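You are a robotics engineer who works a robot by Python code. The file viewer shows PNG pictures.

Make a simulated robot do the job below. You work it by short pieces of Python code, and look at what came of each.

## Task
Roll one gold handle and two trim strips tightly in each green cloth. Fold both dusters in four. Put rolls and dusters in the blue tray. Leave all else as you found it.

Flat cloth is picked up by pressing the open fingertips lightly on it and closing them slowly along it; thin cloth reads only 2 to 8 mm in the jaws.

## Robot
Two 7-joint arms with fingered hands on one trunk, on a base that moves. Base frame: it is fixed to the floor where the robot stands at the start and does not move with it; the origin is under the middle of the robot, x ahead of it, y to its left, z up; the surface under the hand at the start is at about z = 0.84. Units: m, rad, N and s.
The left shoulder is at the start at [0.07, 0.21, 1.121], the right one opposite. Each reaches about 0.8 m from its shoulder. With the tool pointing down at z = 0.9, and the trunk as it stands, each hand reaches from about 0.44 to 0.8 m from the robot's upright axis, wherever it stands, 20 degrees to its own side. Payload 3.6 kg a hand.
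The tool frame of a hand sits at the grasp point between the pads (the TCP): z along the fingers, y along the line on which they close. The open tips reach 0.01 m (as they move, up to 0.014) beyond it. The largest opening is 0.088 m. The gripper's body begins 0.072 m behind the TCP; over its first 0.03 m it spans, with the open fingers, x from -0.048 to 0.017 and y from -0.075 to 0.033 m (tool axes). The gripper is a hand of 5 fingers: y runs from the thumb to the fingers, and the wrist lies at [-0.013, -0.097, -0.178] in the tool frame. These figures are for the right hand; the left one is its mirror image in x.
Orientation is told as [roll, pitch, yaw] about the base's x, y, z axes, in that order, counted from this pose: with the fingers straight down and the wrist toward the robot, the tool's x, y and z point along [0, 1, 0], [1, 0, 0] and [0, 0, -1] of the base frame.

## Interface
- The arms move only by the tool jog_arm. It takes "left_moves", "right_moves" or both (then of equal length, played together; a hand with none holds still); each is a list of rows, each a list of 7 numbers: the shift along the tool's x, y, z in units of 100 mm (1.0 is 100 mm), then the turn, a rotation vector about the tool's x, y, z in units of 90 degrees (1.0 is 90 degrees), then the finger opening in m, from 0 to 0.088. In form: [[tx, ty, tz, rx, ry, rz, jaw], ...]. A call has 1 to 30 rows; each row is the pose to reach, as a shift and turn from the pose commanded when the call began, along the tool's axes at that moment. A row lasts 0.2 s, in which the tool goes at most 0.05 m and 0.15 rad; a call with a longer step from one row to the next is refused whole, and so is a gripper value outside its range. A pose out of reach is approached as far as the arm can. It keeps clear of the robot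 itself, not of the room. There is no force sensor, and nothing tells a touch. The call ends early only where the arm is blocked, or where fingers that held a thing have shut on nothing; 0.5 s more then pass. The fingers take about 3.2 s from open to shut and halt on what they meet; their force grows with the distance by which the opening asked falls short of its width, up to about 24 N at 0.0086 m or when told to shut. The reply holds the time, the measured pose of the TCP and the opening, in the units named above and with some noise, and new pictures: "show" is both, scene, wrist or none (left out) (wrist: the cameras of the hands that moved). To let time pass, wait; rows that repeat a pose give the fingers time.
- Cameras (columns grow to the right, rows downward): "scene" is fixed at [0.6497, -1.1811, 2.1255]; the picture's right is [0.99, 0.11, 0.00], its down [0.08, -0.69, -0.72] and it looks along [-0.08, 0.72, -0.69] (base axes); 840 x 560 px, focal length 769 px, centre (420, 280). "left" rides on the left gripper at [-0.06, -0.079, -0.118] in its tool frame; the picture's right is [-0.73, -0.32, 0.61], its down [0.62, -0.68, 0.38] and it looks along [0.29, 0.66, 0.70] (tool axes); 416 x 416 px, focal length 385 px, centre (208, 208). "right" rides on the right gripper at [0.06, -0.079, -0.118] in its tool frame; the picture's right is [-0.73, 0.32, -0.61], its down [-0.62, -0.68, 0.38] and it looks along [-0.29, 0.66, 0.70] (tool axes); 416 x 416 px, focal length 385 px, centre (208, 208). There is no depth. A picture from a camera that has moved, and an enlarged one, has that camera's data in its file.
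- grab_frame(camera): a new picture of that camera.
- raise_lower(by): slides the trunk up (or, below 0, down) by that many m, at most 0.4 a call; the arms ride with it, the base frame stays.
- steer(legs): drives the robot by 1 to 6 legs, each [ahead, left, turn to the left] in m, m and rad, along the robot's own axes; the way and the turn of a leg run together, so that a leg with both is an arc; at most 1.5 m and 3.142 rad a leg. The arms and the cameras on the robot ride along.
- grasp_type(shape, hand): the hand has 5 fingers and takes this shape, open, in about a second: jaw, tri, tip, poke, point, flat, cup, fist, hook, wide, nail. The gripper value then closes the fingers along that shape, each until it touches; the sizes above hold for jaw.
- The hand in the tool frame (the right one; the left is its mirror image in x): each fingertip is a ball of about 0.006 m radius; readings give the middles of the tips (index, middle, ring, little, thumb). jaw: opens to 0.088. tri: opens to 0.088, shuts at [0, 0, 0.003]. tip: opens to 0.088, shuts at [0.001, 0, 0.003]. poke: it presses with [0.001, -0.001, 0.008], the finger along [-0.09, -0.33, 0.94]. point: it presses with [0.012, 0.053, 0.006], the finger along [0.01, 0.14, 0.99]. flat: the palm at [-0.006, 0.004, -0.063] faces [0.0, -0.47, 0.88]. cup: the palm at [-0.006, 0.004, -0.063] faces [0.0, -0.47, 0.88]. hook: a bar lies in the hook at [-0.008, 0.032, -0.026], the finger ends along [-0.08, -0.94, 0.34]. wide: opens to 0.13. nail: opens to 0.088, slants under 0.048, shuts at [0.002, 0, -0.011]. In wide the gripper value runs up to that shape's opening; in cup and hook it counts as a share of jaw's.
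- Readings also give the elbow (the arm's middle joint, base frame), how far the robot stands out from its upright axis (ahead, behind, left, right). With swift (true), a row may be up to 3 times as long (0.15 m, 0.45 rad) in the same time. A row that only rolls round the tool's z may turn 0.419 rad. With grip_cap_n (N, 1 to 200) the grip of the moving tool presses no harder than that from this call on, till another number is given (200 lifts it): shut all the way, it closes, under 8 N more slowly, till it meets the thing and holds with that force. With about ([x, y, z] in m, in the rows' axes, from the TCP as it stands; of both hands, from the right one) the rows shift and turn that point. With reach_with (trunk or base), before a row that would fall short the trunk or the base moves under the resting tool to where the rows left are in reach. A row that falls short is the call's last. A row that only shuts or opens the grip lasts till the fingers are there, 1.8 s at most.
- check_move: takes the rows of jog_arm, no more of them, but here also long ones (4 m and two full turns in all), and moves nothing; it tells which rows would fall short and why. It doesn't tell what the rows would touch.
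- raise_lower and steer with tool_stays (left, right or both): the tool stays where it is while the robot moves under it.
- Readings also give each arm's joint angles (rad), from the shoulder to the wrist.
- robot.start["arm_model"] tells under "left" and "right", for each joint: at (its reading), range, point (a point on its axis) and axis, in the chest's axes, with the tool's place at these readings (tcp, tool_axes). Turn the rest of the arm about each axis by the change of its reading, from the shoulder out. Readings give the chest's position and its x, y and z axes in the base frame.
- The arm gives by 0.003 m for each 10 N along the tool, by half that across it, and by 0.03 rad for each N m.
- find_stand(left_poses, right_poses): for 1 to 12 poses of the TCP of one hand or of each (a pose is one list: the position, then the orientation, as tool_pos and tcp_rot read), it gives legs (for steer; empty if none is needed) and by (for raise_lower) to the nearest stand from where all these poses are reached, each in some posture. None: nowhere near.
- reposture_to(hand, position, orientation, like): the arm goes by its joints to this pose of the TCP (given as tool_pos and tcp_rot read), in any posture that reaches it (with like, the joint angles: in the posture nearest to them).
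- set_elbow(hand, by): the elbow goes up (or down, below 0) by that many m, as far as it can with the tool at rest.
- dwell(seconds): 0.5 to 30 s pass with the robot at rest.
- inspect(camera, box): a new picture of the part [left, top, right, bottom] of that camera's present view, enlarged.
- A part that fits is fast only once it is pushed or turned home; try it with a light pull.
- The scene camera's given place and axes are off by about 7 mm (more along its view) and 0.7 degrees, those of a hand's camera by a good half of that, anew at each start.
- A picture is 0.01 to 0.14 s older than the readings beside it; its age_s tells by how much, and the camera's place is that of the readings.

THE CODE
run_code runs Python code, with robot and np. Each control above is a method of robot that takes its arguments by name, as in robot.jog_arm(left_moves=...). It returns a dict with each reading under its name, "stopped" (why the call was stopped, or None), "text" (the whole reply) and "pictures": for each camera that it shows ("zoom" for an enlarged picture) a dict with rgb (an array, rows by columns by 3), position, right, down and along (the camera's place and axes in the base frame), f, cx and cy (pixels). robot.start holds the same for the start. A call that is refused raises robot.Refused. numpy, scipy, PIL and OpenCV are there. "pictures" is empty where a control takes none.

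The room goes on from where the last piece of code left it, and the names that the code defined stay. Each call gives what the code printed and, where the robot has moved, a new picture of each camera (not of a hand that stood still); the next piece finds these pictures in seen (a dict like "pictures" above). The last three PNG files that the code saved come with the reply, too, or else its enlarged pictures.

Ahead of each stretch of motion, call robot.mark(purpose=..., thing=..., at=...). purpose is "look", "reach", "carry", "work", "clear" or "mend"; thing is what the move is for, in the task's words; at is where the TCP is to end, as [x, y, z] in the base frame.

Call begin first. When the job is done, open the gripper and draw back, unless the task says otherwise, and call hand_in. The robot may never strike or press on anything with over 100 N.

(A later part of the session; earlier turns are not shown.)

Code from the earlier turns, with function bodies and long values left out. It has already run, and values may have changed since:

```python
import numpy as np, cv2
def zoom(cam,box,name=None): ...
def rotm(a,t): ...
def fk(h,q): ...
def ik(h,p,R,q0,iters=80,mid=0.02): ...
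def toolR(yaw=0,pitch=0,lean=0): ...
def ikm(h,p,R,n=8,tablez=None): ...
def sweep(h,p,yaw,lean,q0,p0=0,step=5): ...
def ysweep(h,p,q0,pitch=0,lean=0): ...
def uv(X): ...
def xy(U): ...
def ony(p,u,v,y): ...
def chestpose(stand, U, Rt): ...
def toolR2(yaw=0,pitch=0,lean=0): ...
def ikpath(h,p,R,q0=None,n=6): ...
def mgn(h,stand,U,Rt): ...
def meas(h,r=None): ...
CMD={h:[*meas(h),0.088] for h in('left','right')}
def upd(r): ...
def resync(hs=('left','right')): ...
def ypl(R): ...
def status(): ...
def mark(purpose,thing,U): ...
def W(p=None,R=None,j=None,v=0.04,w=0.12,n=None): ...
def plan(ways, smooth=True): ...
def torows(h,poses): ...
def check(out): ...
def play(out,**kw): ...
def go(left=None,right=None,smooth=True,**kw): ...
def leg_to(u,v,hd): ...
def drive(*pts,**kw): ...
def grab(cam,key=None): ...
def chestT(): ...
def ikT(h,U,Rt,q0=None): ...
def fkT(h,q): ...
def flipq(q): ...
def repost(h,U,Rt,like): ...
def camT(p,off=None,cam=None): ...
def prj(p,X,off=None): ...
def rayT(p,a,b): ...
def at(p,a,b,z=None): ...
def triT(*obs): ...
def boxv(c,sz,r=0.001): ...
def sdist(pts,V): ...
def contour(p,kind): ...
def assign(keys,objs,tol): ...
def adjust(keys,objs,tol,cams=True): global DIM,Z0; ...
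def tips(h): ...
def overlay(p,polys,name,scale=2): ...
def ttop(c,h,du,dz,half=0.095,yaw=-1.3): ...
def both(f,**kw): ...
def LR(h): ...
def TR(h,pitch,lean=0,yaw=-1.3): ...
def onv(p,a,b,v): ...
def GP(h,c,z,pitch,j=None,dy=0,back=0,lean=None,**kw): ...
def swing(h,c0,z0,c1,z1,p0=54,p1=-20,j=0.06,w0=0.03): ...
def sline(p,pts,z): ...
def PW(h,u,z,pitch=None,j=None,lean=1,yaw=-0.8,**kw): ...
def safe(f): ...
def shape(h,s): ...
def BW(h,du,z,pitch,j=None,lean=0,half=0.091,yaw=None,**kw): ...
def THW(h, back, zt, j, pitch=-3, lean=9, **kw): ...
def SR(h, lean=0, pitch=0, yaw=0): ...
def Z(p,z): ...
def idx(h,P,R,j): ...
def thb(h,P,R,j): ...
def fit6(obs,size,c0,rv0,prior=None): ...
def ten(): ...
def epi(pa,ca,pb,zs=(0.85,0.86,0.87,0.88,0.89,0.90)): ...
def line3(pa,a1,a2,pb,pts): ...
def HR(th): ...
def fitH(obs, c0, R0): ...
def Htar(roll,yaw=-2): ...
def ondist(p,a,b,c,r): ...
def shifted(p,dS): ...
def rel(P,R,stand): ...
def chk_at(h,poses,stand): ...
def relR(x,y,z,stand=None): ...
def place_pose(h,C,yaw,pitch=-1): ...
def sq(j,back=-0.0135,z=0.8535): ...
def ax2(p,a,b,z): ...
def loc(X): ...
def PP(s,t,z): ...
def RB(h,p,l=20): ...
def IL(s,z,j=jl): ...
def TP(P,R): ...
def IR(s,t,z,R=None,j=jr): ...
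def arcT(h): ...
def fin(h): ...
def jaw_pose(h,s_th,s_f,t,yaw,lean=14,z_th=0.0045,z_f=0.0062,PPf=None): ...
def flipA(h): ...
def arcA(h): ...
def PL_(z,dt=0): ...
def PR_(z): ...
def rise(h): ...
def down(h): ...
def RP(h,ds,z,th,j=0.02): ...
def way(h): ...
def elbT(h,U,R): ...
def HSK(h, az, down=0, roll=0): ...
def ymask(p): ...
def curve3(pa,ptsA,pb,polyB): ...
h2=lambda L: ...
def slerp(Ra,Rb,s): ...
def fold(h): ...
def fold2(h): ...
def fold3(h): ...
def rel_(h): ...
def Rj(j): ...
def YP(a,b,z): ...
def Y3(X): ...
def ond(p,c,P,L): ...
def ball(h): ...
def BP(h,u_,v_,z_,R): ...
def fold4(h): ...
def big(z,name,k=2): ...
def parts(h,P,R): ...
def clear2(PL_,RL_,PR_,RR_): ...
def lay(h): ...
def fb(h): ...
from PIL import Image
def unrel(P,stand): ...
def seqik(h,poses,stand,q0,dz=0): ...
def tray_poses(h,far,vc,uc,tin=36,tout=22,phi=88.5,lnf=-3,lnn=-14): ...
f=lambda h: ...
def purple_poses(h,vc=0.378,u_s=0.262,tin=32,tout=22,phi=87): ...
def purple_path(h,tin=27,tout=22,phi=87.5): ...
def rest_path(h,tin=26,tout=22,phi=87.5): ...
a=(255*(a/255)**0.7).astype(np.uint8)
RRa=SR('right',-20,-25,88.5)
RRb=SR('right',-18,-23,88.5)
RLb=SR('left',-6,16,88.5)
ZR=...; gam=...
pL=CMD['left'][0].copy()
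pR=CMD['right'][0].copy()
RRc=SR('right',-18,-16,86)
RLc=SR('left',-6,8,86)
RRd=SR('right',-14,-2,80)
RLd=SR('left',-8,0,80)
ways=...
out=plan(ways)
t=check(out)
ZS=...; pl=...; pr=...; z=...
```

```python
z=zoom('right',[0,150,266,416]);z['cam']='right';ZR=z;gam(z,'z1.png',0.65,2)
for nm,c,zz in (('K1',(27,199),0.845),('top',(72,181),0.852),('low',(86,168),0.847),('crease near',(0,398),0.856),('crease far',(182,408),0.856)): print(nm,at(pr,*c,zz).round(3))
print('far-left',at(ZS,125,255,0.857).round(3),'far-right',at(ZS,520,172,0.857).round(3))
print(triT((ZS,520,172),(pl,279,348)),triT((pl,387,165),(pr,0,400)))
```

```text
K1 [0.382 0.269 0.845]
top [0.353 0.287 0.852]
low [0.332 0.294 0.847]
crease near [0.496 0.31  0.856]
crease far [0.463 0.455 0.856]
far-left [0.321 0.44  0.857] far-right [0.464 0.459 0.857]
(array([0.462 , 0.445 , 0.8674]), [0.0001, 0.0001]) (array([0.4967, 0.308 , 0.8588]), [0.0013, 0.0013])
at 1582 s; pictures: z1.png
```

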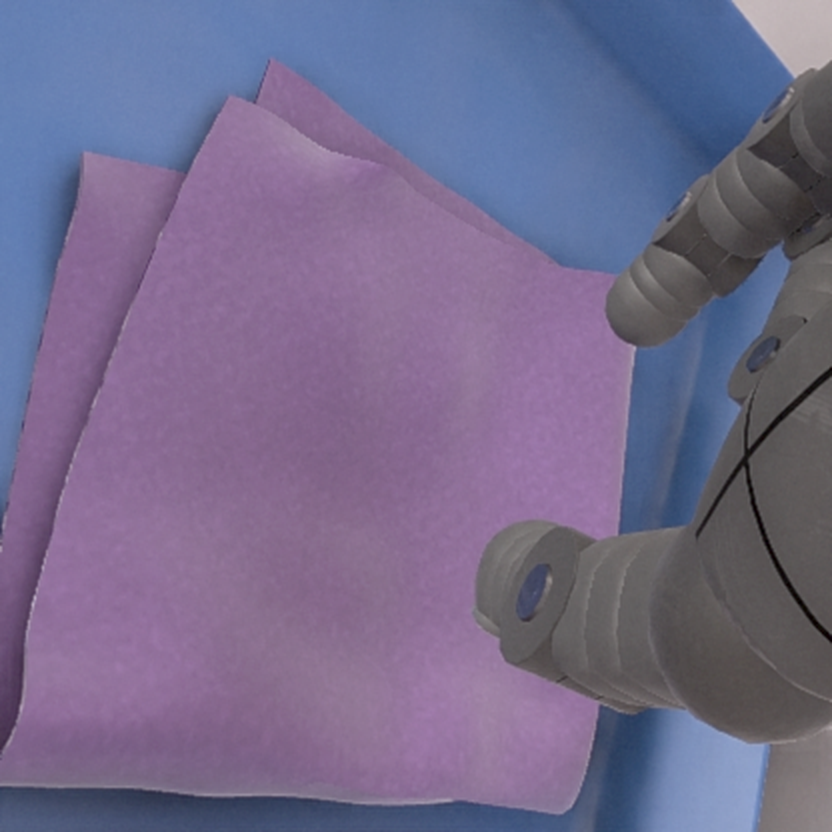

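```python
RLs=SR('left',-10,-14,88);RRs=SR('right',-12,-14,88)
JS=0.004
PLs=lambda u_,v_,z_:thb('left',(u_,v_,z_),RLs,JS)
PRs=lambda u_,v_,z_:thb('right',(u_,v_,z_),RRs,JS)
ways={'left':[W((0.385,0.33,0.965),slerp(CMD['left'][1],RLs,0.6),0.015),W(PLs(0.385,0.285,0.925),RLs,JS),W(PLs(0.394,0.2825,0.875),v=0.025)],
      'right':[W((0.485,0.305,0.965),slerp(CMD['right'][1],RRs,0.6),0.015),W(PRs(0.492,0.318,0.925),RRs,JS),W(PRs(0.487,0.318,0.885),v=0.025)]}
out=plan(ways);t=check(out);print(t[:300],len(out['left']))
for a,b in list(zip(out['left'],out['right'])): print(clear2(a[0],a[1],b[0],b[1])[:2])
print(parts('right',PRs(0.487,0.318,0.854),RRs)['cam'].round(3),parts('left',PLs(0.394,0.2825,0.847),RLs)['cam'].round(3))
```

```text
every row is in reach
left fingertips at the last pose, as now bent (base frame): [[0.311, 0.4, 0.882], [0.279, 0.391, 0.917], [0.271, 0.402, 0.926], [0.266, 0.41, 0.933], [0.27, 0.39, 0.873]]
right fingertips at the last pose, as now bent (base frame): [[0.335, 0.447, 0.892], [0.367, 0.456, 0.928], 8
[(0.082, 'tcp', 'tcp'), (0.124, 'palm', 'palm')]
[(0.085, 'tcp', 'tcp'), (0.142, 'palm', 'palm')]
[(0.096, 'tcp', 'tcp'), (0.156, 'palm', 'tcp')]
[(0.097, 'tcp', 'tcp'), (0.159, 'palm', 'tcp')]
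[(0.097, 'tcp', 'tcp'), (0.16, 'palm', 'tcp')]
[(0.095, 'tcp', 'tcp'), (0.156, 'palm', 'tcp')]
[(0.091, 'tcp', 'tcp'), (0.15, 'palm', 'tcp')]
[(0.087, 'tcp', 'tcp'), (0.145, 'palm', 'tcp')]
[0.582 0.235 0.94 ] [0.293 0.209 0.935]
at 1582 s; pictures: scene
```

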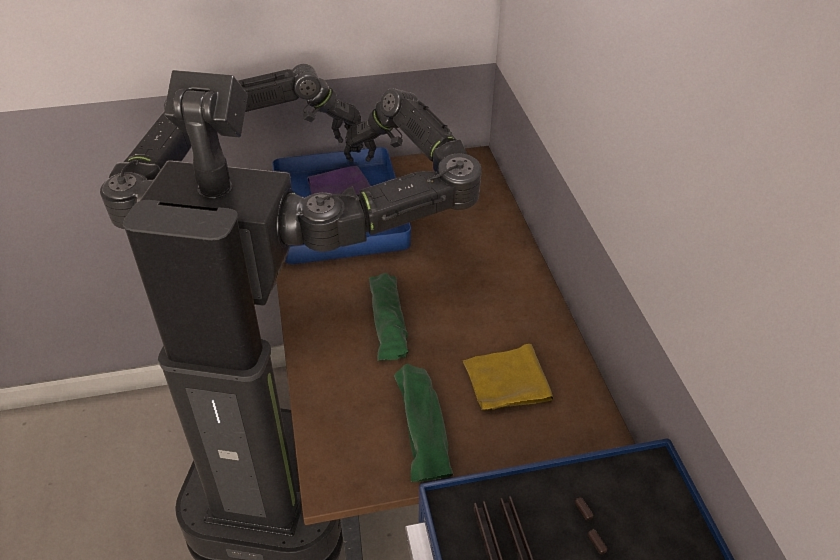

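```python
ways['left'][0]=W((0.378,0.36,0.97),slerp(CMD['left'][1],RLs,0.6),0.015);ways['right'][0]=W((0.492,0.302,0.97),slerp(CMD['right'][1],RRs,0.6),0.015)
out=plan(ways);t=check(out);print(t[:60])
mark('mend','purple duster',out['left'][-1][0])
safe(lambda:play(out));status()
pl=grab('left');pr=grab('right');gam(pr,'z1.png',0.65,2);gam(pl,'z2.png',0.65,2);print(tips('left')[[0,4]],tips('right')[[0,4]])
```

```text
every row is in reach
left fingertips at the last pose, as n
t 1585.1 stopped None stand [ 0.093 -0.079] 68.4 chest z 1.1208
  left [0.4004 0.2819 0.8801] [ -4.5 -13.7  10.3] w 0.0034 err mm [-0.6  0.5  0.3] 0.1 q [ 1.35  0.27 -1.63  1.86  0.75 -0.77  0.54] elb [-0.02  0.36  1.05]
  right [0.4805 0.3176 0.8902] [-178.9  -13.8  -12.3] w 0.0034 err mm [0.6 0.4 0.5] 0.2 q [ 1.37  0.96 -1.53  1.41  2.4  -1.27 -1.78] elb [0.61 0.   1.08]
[[0.4092 0.2808 0.8783]
 [0.3929 0.2829 0.8762]] [[0.4715 0.3169 0.8875]
 [0.4891 0.3188 0.885 ]]
at 1585 s; pictures: scene, right, left, z1.png, z2.png
```

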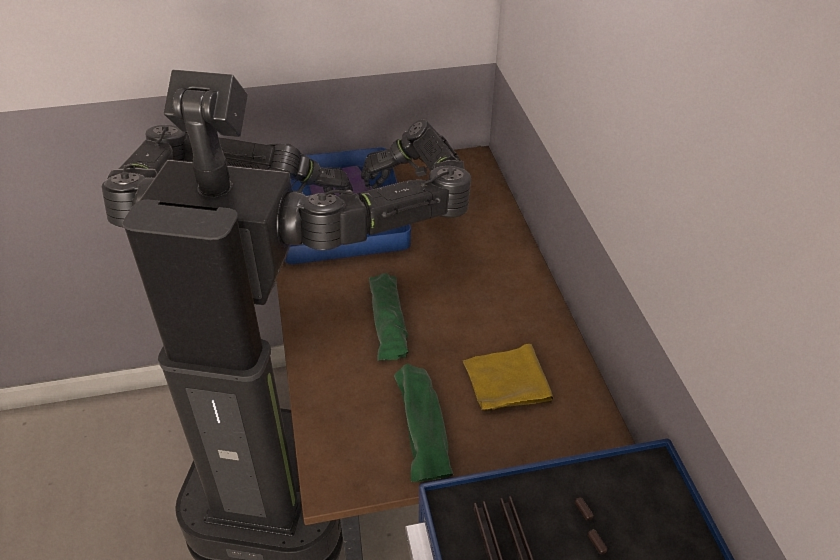

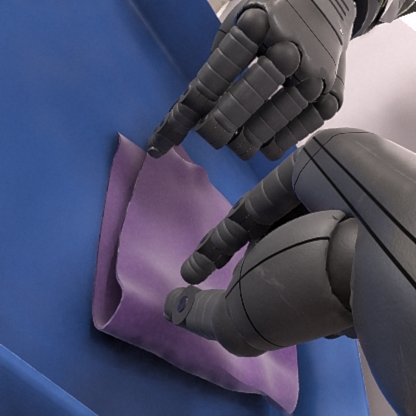

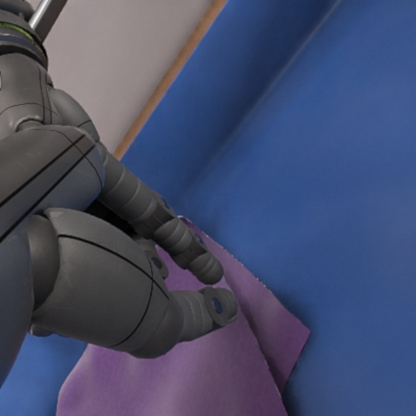

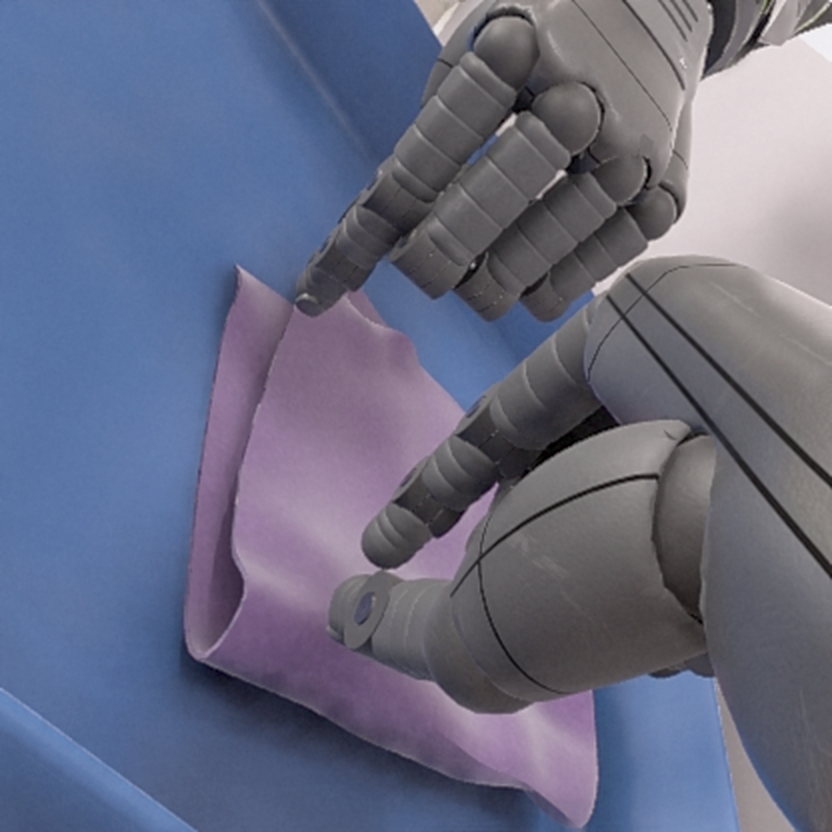

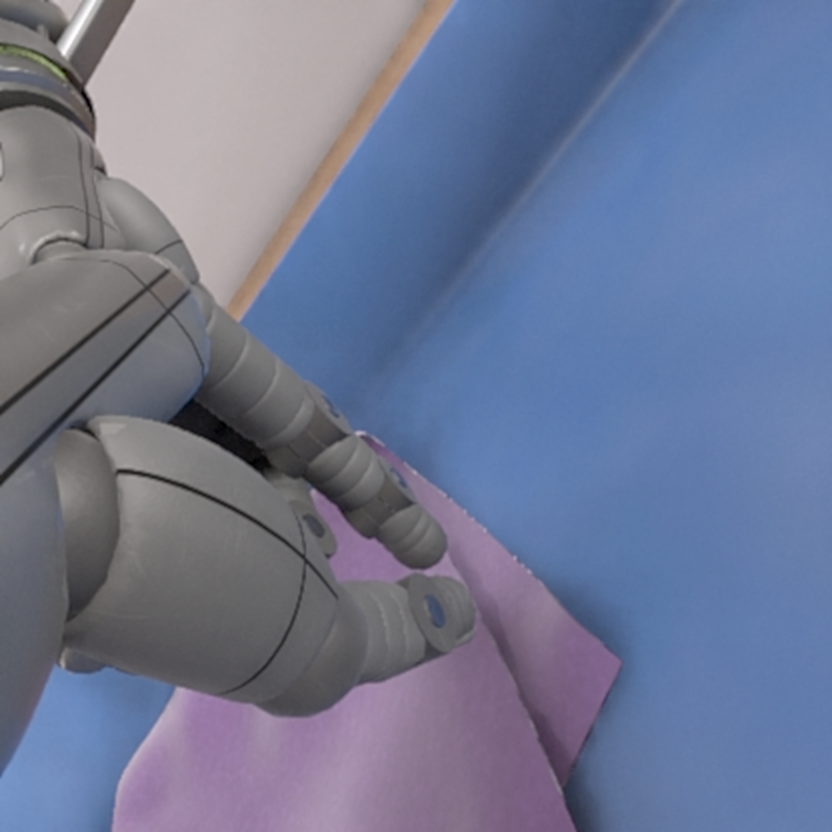

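```python
print('K1',triT((pl,310.5,331),(pr,118.5,132),(ZR,42,76)))
print('K4 top',at(ZR,115,48,0.850).round(4),at(ZR,115,48,0.853).round(4),'K3',at(ZR,136,29.5,0.846).round(4),at(ZR,136,29.5,0.849).round(4))
print('nose',triT((pr,97,328),(pl,183,217)))
z=zoom('right',[70,110,270,350]);z['cam']='right';gam(z,'z1.png',0.6,2);ZR2=z
z=zoom('left',[200,270,346,416]);z['cam']='left';gam(z,'z2.png',0.6,2);ZL2=z
```

```text
K1 (array([0.381 , 0.2694, 0.844 ]), [0.0005, 0.0003, 0.0004])
K4 top [0.3504 0.289  0.85  ] [0.3524 0.2879 0.853 ] K3 [0.3308 0.2953 0.846 ] [0.3331 0.2941 0.849 ]
nose (array([0.4989, 0.3072, 0.8555]), [0.0024, 0.0024])
at 1585 s; pictures: z1.png, z2.png
```

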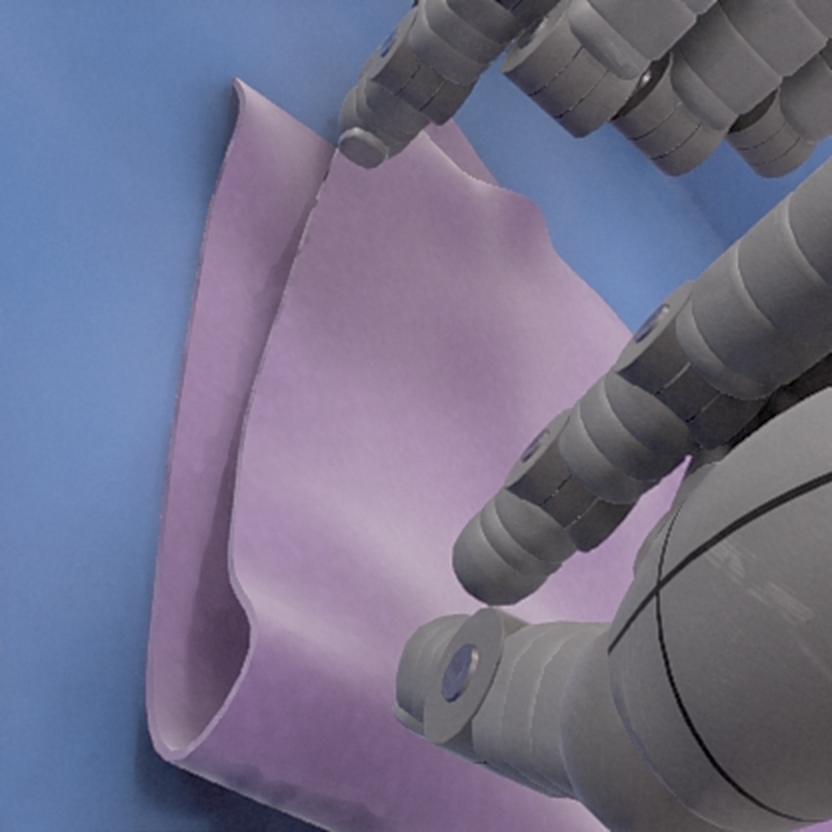

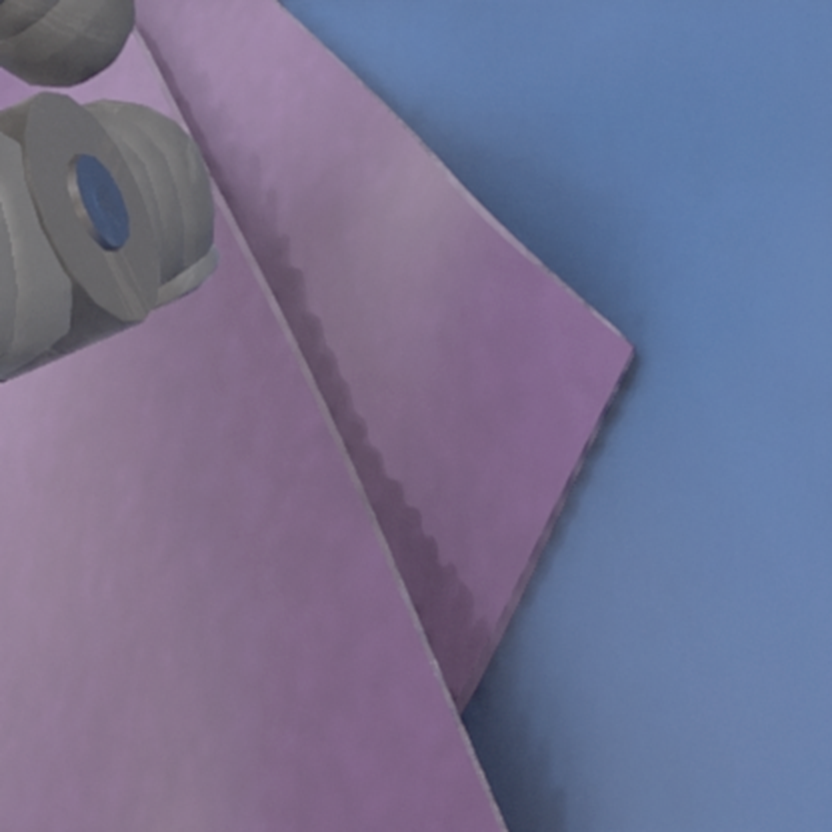

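```python
RLs=SR('left',-10,-23,88);RRs=SR('right',-12,-7,90)
ea=np.array([0.974,0.225,0])
PLp=thb('left',(0.391,0.2812,0.8462),RLs,JS);PRp=TP((0.463,0.333,0.8540),RRs)
ways={'left':[W(PLp+[0,0,0.012],RLs,v=0.012),W(PLp,v=0.004),W(n=1),W(n=3)],
      'right':[W(PRp+[0,0,0.022],RRs,v=0.012),W(PRp,v=0.006),W(n=1),W(PRp+0.012*ea,n=3)]}
out=plan(ways,smooth=False);t=check(out);print(t[:100],clear2(PLp,RLs,PRp,RRs)[:2])
if t.startswith('every row'):
    mark('mend','purple duster',PRp+0.024*ea)
    safe(lambda:play(out));status()
    pl=grab('left');pr=grab('right');gam(pr,'z1.png',0.65,2);gam(pl,'z2.png',0.65,2);print(tips('left')[[0,4]],tips('right')[[0,4]])
    z=zoom('scene',[295,145,395,215]);z['cam']='scene';ZS=z;gam(z,'z3.png')
```

```text
every row is in reach
left fingertips at the last pose, as now bent (base frame): [[0.296, 0.394, 0. [(0.085, 'tcp', 'tcp'), (0.143, 'tcp', 'palm')]
t 1587.8 stopped None stand [ 0.093 -0.079] 68.4 chest z 1.122
  left [0.3967 0.2805 0.8562] [ -6.3 -22.8  10.9] w 0.0025 err mm [-0.4  0.6  4.2] 0.2 q [ 1.19  0.35 -1.61  1.87  0.51 -0.6   0.59] elb [-0.05  0.35  1.01]
  right [0.4744 0.3356 0.8576] [-178.7   -7.   -12.3] w 0.0056 err mm [-0.6  0.5  0.7] 0.3 q [ 1.35  0.89 -1.55  1.38  2.26 -1.2  -1.76] elb [0.6  0.02 1.08]
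[[0.4056 0.2792 0.8558]
 [0.3933 0.2825 0.8527]] [[0.4665 0.3342 0.8555]
 [0.4818 0.3365 0.8548]]
at 1588 s; pictures: scene, right, left, z1.png, z2.png, z3.png
```

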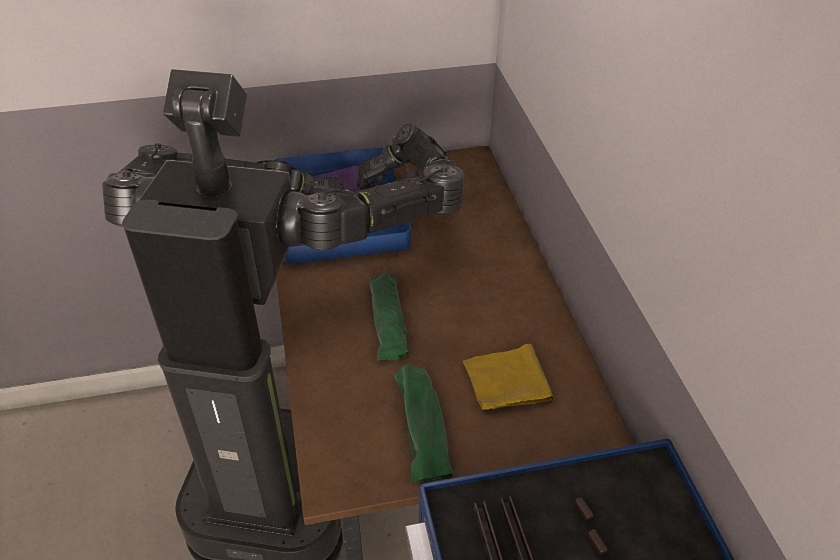

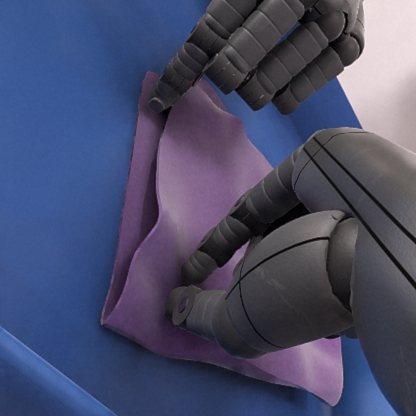

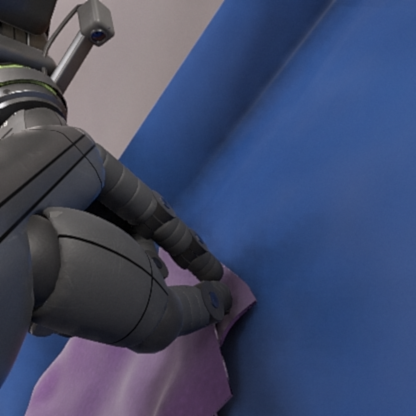

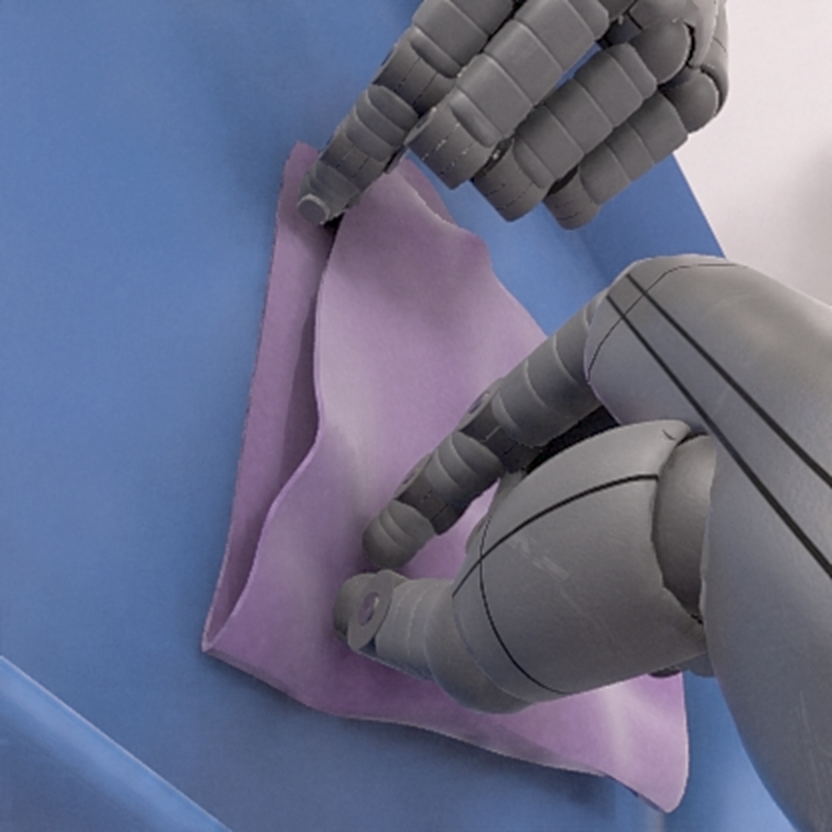

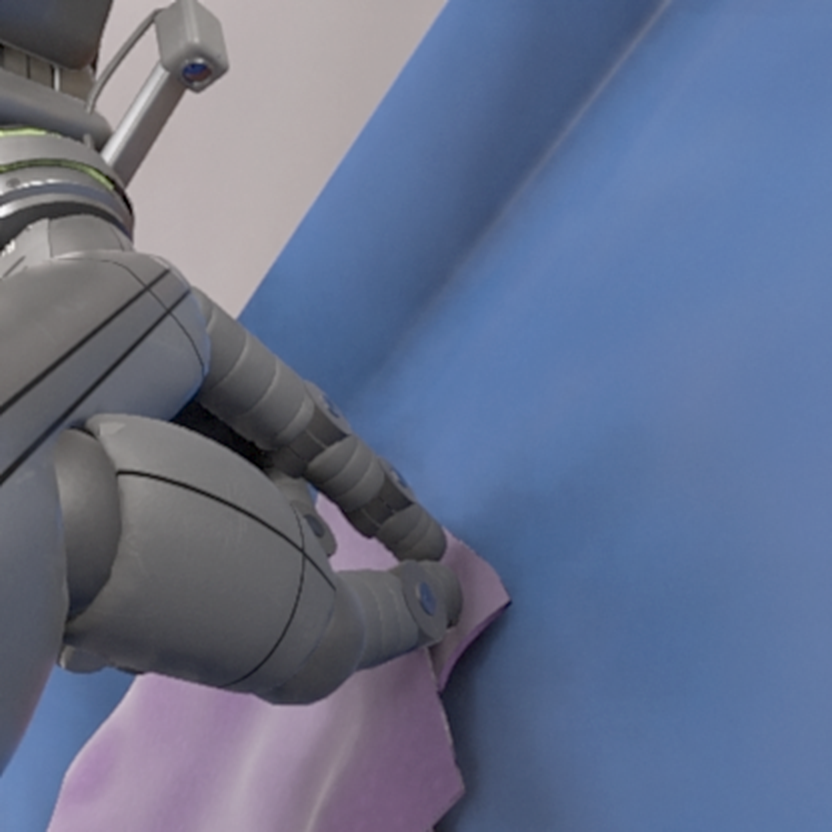

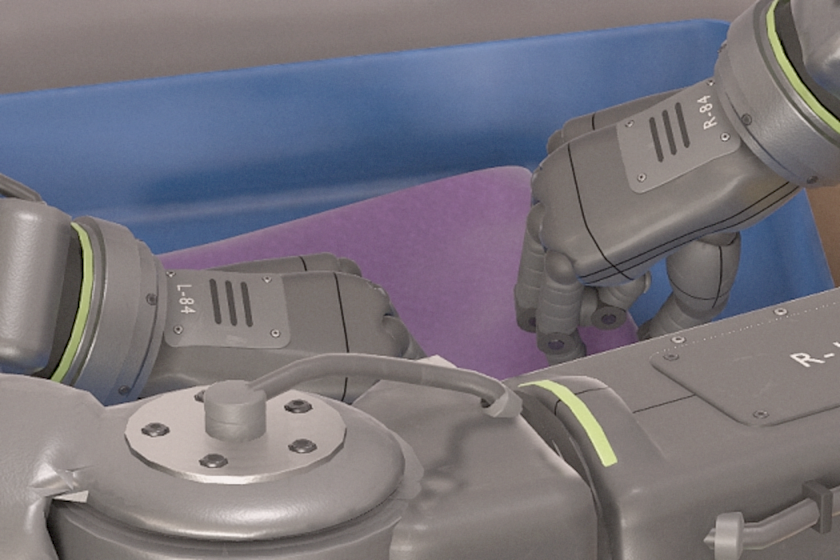

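```python
print('K1',at(pl,511/2,602/2,0.846).round(4),at(pr,150,71,0.846).round(4),'K4',at(pl,464/2,790/2,0.852).round(4),at(pl,464/2,790/2,0.849).round(4))
print('nose',at(pr,102,325,0.853).round(4),'far crease',at(pr,338,405,0.862).round(4))
print('low edge',at(pr,210,84,0.848).round(4),at(pr,220,97,0.848).round(4))
for c in ((453,122),(490,180)): print('before',at(ZR2,c[0]/2,c[1]/2,0.848).round(4))
z=zoom('right',[130,50,270,190]);z['cam']='right';gam(z,'z1.png',0.6,2);ZR3=z
z=zoom('left',[170,270,316,416]);z['cam']='left';gam(z,'z2.png',0.6,2);ZL3=z
```

```text
K1 [0.3804 0.2679 0.846 ] [0.3873 0.2688 0.846 ] K4 [0.3489 0.2802 0.852 ] [0.3522 0.2834 0.849 ]
nose [0.5114 0.3083 0.853 ] far crease [0.4641 0.4534 0.862 ]
low edge [0.3406 0.2994 0.848 ] [0.339 0.31  0.848]
before [0.3336 0.3097 0.848 ]
before [0.3367 0.324  0.848 ]
at 1588 s; pictures: z1.png, z2.png
```

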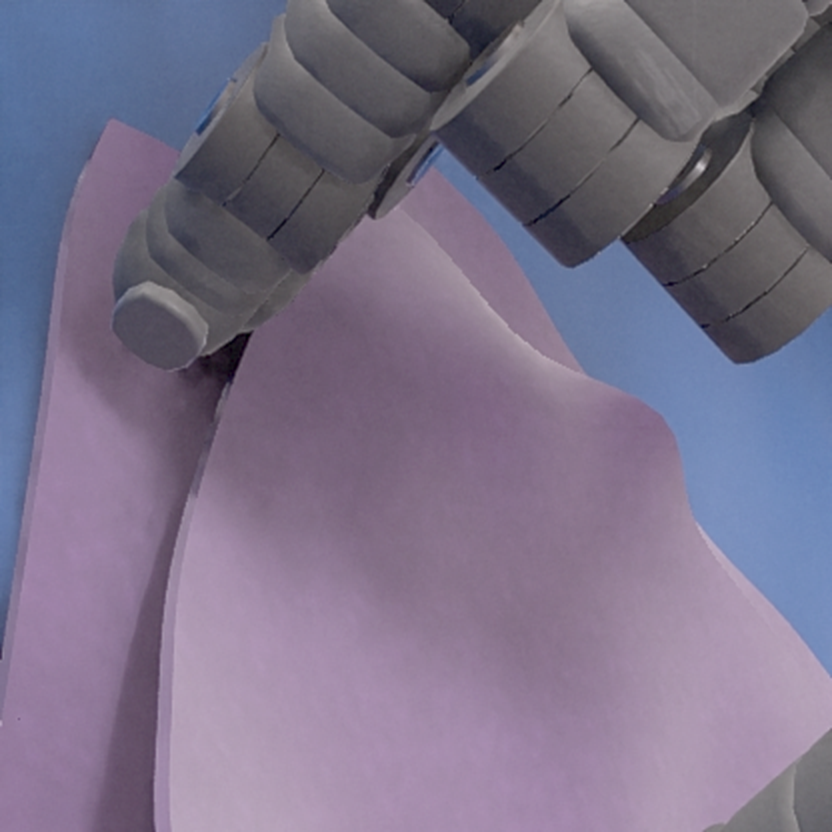

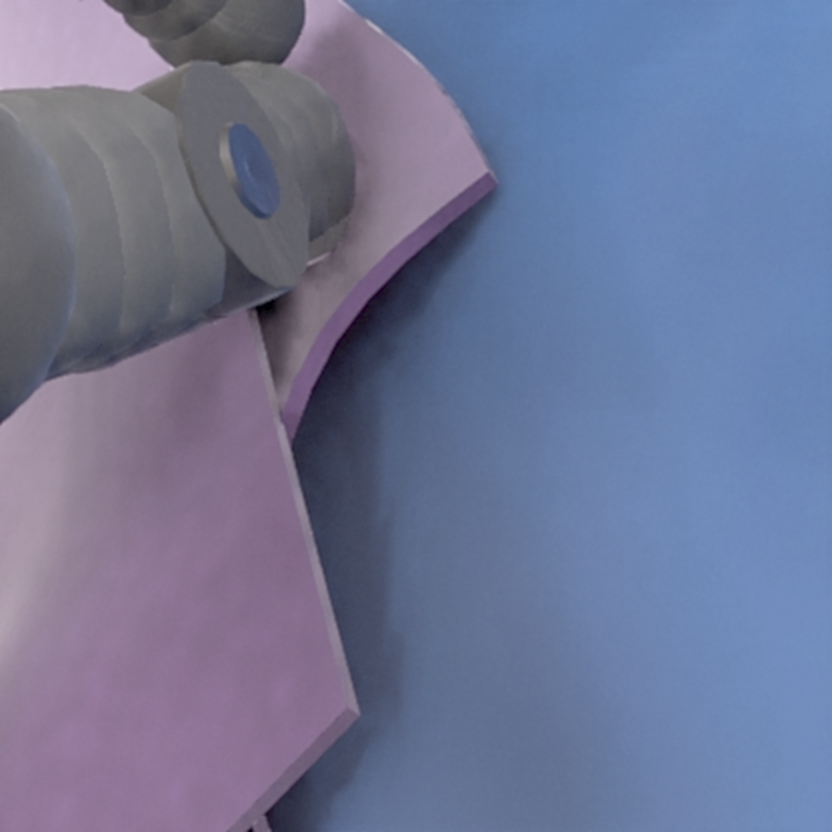

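```python
RLs=SR('left',-16,-6,88)
PLp=thb('left',(0.3945,0.2800,0.8495),RLs,JS)
PRp=CMD['right'][0].copy()
ways={'left':[W(PLp,RLs,w=0.07),W(n=1),W(n=4)],'right':[W(),W(n=1),W(PRp+0.018*ea,n=4)]}
out=plan(ways,smooth=False);t=check(out);print(t[:100])
if t.startswith('every row'):
    safe(lambda:play(out));status()
    pl=grab('left');pr=grab('right');gam(pr,'z1.png',0.65,2);gam(pl,'z2.png',0.65,2);print(tips('left')[[0,4]],tips('right')[[0,4]])
```

```text
every row is in reach
left fingertips at the last pose, as now bent (base frame): [[0.301, 0.395, 0.
t 1590.7 stopped None stand [ 0.093 -0.079] 68.4 chest z 1.122
  left [0.4015 0.2793 0.8566] [-3.8 -5.6 16.3] w 0.0037 err mm [-0.6  0.7  3.4] 0.3 q [ 1.36  0.17 -1.68  1.8   0.71 -0.93  0.55] elb [0.01 0.35 1.05]
  right [0.4924 0.34   0.8569] [-178.7   -7.   -12.3] w 0.0031 err mm [-0.1  0.9 -0. ] 0.3 q [ 1.35  0.87 -1.54  1.3   2.27 -1.25 -1.8 ] elb [0.6  0.03 1.07]
[[0.4099 0.2788 0.8536]
 [0.389  0.2801 0.8525]] [[0.4858 0.3391 0.8542]
 [0.4972 0.3412 0.8541]]
at 1591 s; pictures: scene, right, left, z1.png, z2.png
```

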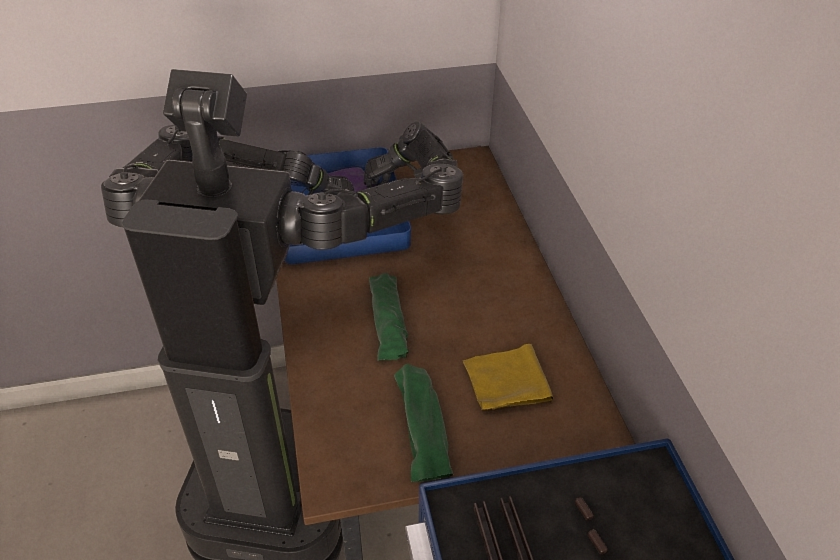

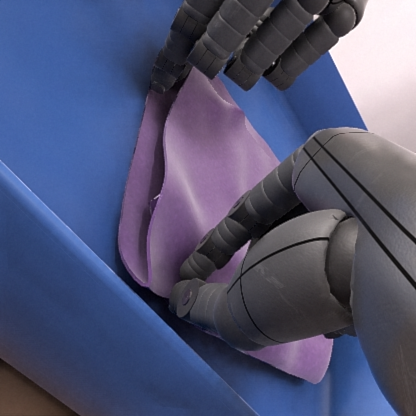

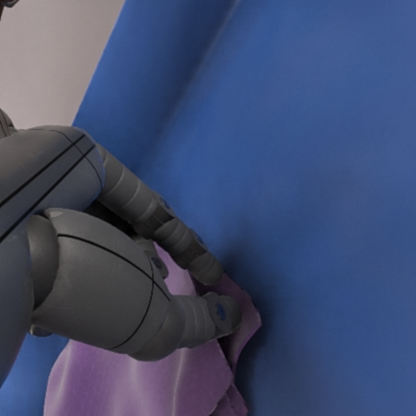

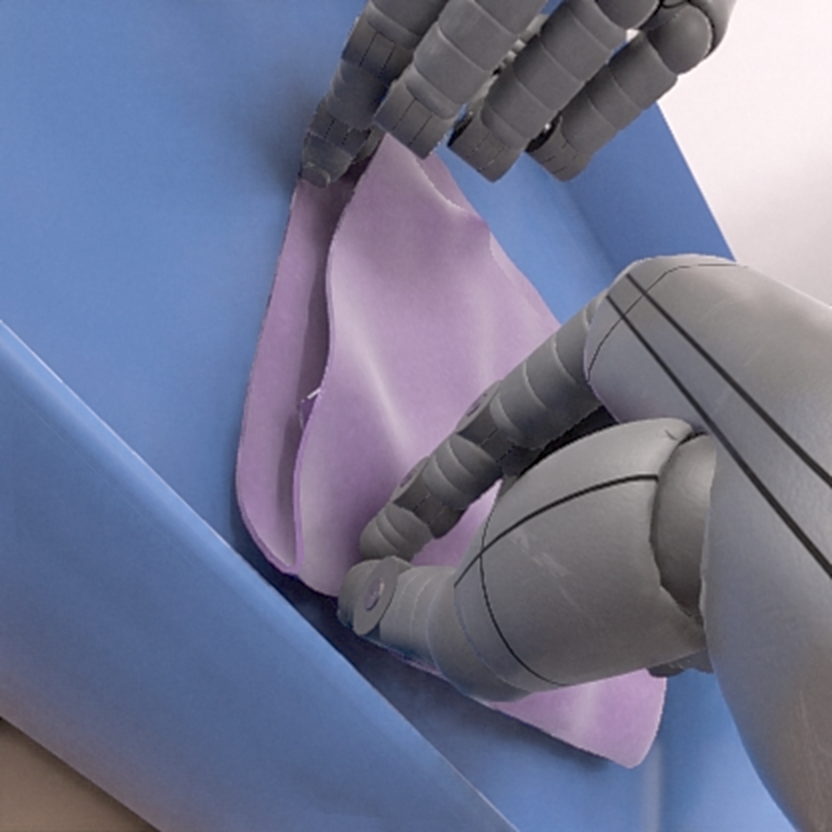

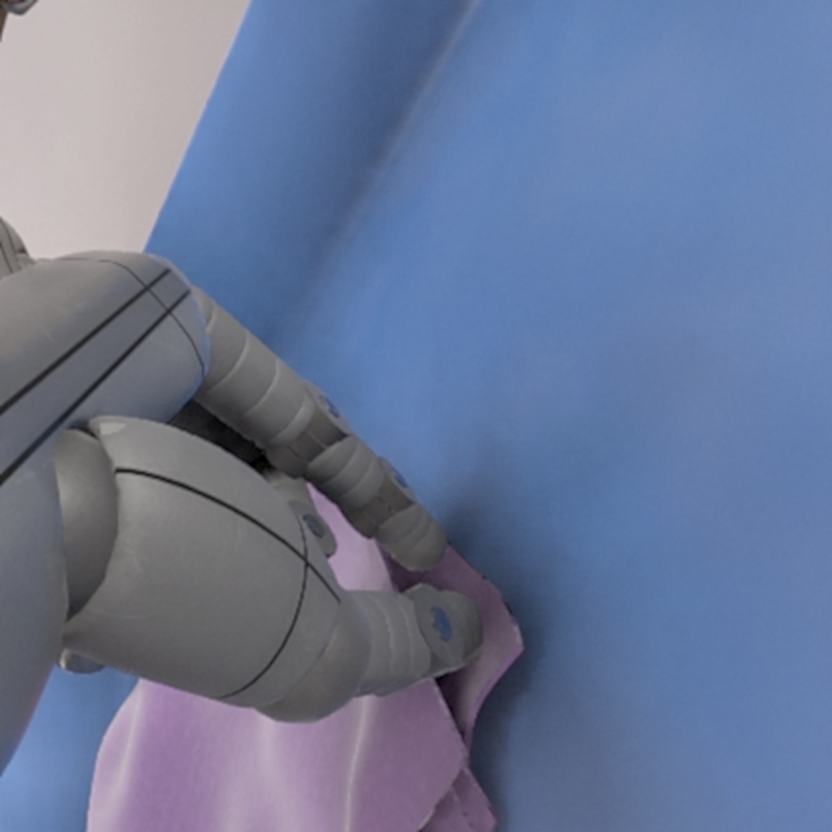

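```python
print('K1',at(pl,523/2,648/2,0.848).round(4),'K4',at(pl,467/2,765/2,0.853).round(4),'K3',at(pl,496/2,825/2,0.848).round(4))
resync()
pL=CMD['left'][0].copy();pR=CMD['right'][0].copy()
# lift off, and start turning the hands toward the pinch poses needed for the yellow duster
RLn=SR('left',-14,-8,95);RRn=SR('right',-14,-6,78)
ways={'left':[W(pL+[0,0,0.02],v=0.012),W(pL+[-0.02,0.0,0.085],RLn,0.02,v=0.03)],'right':[W(pR+[0,0,0.02],v=0.012),W(pR+[-0.005,-0.02,0.09],RRn,0.02,v=0.03)]}
out=plan(ways);t=check(out);print(t[:100])
if t.startswith('every row'):
    mark('clear','purple duster',out['right'][-1][0])
    safe(lambda:play(out));status()
    pl=grab('left');pr=grab('right');gam(pr,'z1.png',0.65,2);gam(pl,'z2.png',0.65,2)
```

```text
K1 [0.377  0.2699 0.848 ] K4 [0.3658 0.2872 0.853 ] K3 [0.3576 0.2905 0.848 ]
every row is in reach
left fingertips at the last pose, as now bent (base frame): [[0.281, 0.389, 0.
t 1592.3 stopped None stand [ 0.093 -0.079] 68.4 chest z 1.1216
  left [0.3822 0.2796 0.9378] [ 3.  -7.9 13.9] w 0.0167 err mm [ 0.7  0.2 -3.8] 0.3 q [ 1.48  0.24 -1.55  1.96  0.82 -1.09  0.67] elb [-0.    0.36  1.09]
  right [0.4879 0.3199 0.9468] [169.4  -5.7 -13.8] w 0.0217 err mm [ 0.5 -0.1 -0.1] 0.3 q [ 1.54  1.07 -1.56  1.63  2.22 -1.13 -1.43] elb [ 0.62 -0.03  1.12]
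at 1592 s; pictures: scene, right, left, z1.png, z2.png
```

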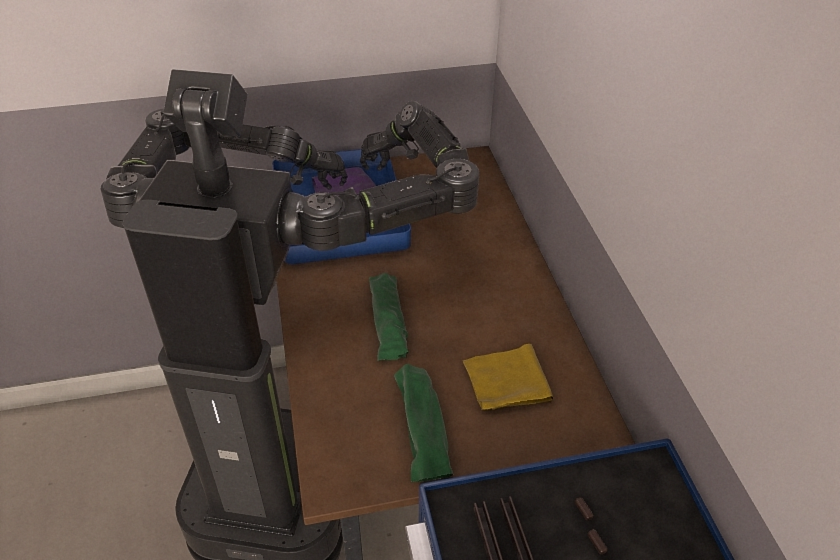

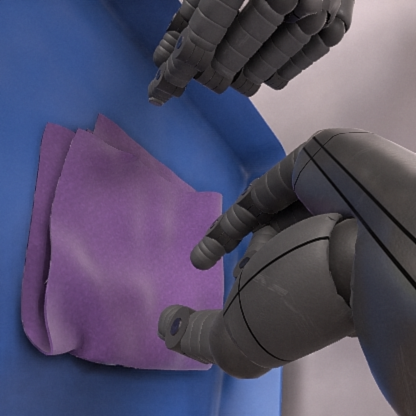

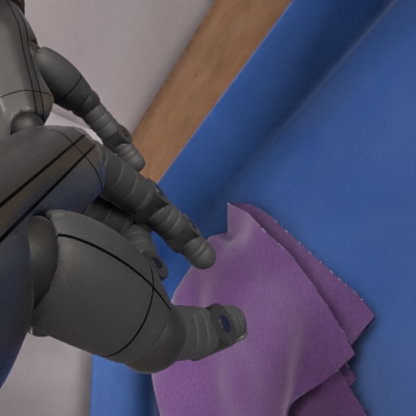

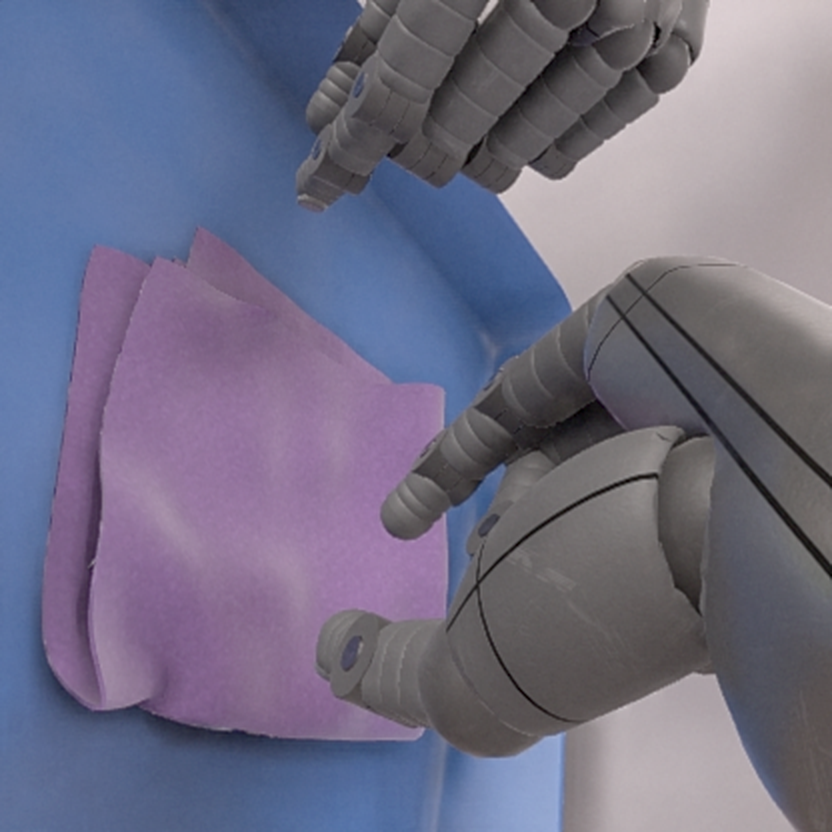

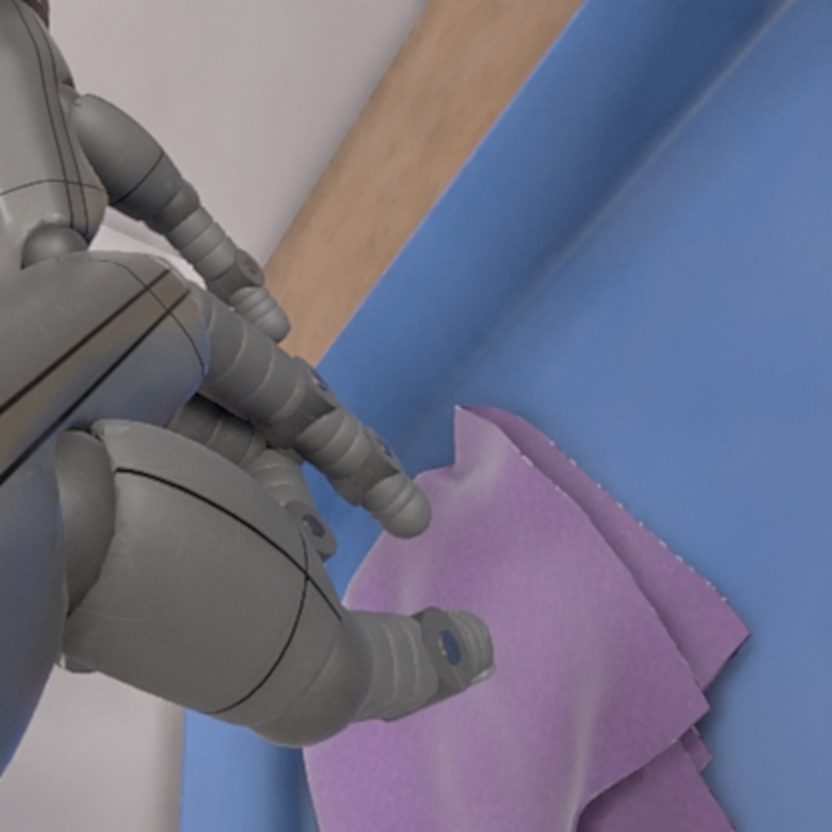

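```python
K1=triT((pl,750/2,632/2),(pr,95/2,246/2));K4=triT((pl,709/2,708/2),(pr,155/2,258/2));K3=triT((pl,712/2,758/2),(pr,180/2,261/2))
K2=at(pr,200/2,228/2,0.846)
print(K1,K4,K3,K2.round(4))
C=np.array([K1[0],K4[0],K3[0],K2]);print(np.linalg.norm(C[:,None,:2]-C[None,:,:2],axis=2).round(3))
for nm,c,zz in (('nose',(100,708),0.856),('far crease',(420,738),0.862),('far left',(444,386),0.858)): print(nm,at(pr,c[0]/2,c[1]/2,zz).round(3))
z=zoom('scene',[440,320,575,420],'z1.png');z['cam']='scene';ZY=z
```

```text
(array([0.3802, 0.2679, 0.843 ]), [0.0002, 0.0002]) (array([0.3691, 0.2855, 0.8456]), [0.0005, 0.0005]) (array([0.36  , 0.2935, 0.8429]), [0.0005, 0.0005]) [0.3432 0.2938 0.846 ]
[[0.    0.021 0.033 0.045]
 [0.021 0.    0.012 0.027]
 [0.033 0.012 0.    0.017]
 [0.045 0.027 0.017 0.   ]]
nose [0.508 0.322 0.856]
far crease [0.477 0.44  0.862]
far left [0.319 0.428 0.858]
at 1592 s; pictures: z1.png
```

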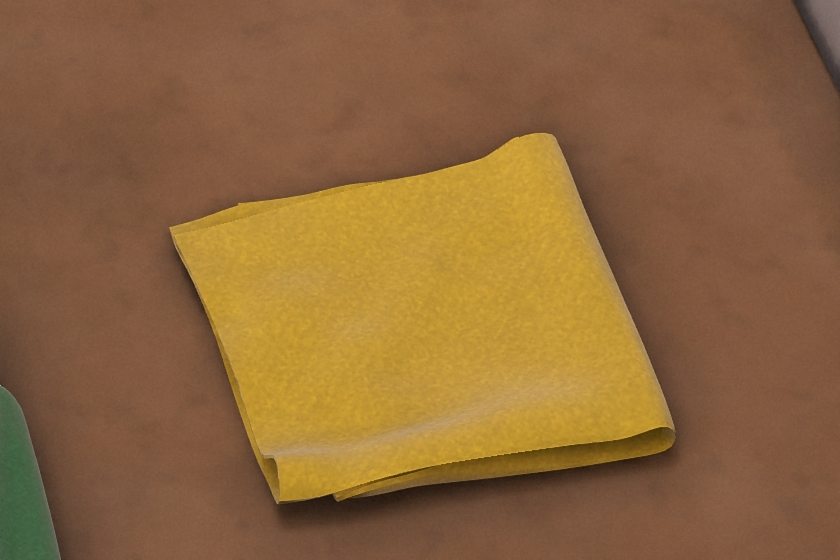

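```python
for nm,c,zz in (('nose R',(676,438),0.847),('nose mid',(615,283),0.848),('nose L',(552,137),0.852),('top near L',(170,228),0.846),('top near R',(278,503),0.845),('low L',(238,203),0.842),('low R',(337,500),0.842)): print(nm,at(ZY,*c,zz).round(4))
resync()
STY=(0.118,-0.218,0)
YV={'left':-0.305,'right':-0.403}
RY={h:TR(h,-6,33 if h=='left' else 31,0) for h in YV}
pre={h:rel((0.655,YV[h]+(0.02 if h=='left' else -0.02),0.975),TR(h,-12,33,0),STY) for h in YV}
print({h:pre[h][0].round(3) for h in pre})
ways={'left':[W((0.375,0.33,0.985),slerp(CMD['left'][1],pre['left'][1],0.5),0.03),W(*pre['left'],0.04)],'right':[W((0.50,0.33,0.99),slerp(CMD['right'][1],pre['right'][1],0.5),0.03),W(*pre['right'],0.04)]}
out=plan(ways);t=check(out);print(t[:200],len(out['left']))
print(min(clear2(a[0],a[1],b[0],b[1])[0] for a,b in zip(out['left'],out['right'])))
```

```text
nose R [ 0.7324 -0.4284  0.847 ]
nose mid [ 0.7342 -0.3536  0.848 ]
nose L [ 0.7328 -0.2805  0.852 ]
top near L [ 0.5743 -0.2884  0.846 ]
top near R [ 0.5796 -0.4237  0.845 ]
low L [ 0.6048 -0.2786  0.842 ]
low R [ 0.6021 -0.425   0.842 ]
{'left': array([0.353, 0.396, 0.975]), 'right': array([0.481, 0.345, 0.975])}
every row is in reach
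left fingertips at the last pose, as now bent (base frame): [[0.212, 0.503, 0.975], [0.181, 0.478, 1.003], [0.165, 0.477, 1.001], [0.154, 0.477, 1.0], [0.209, 0.471, 0.969]]
righ 16
(0.114, 'tcp', 'tcp')
at 1592 s; pictures: scene
```

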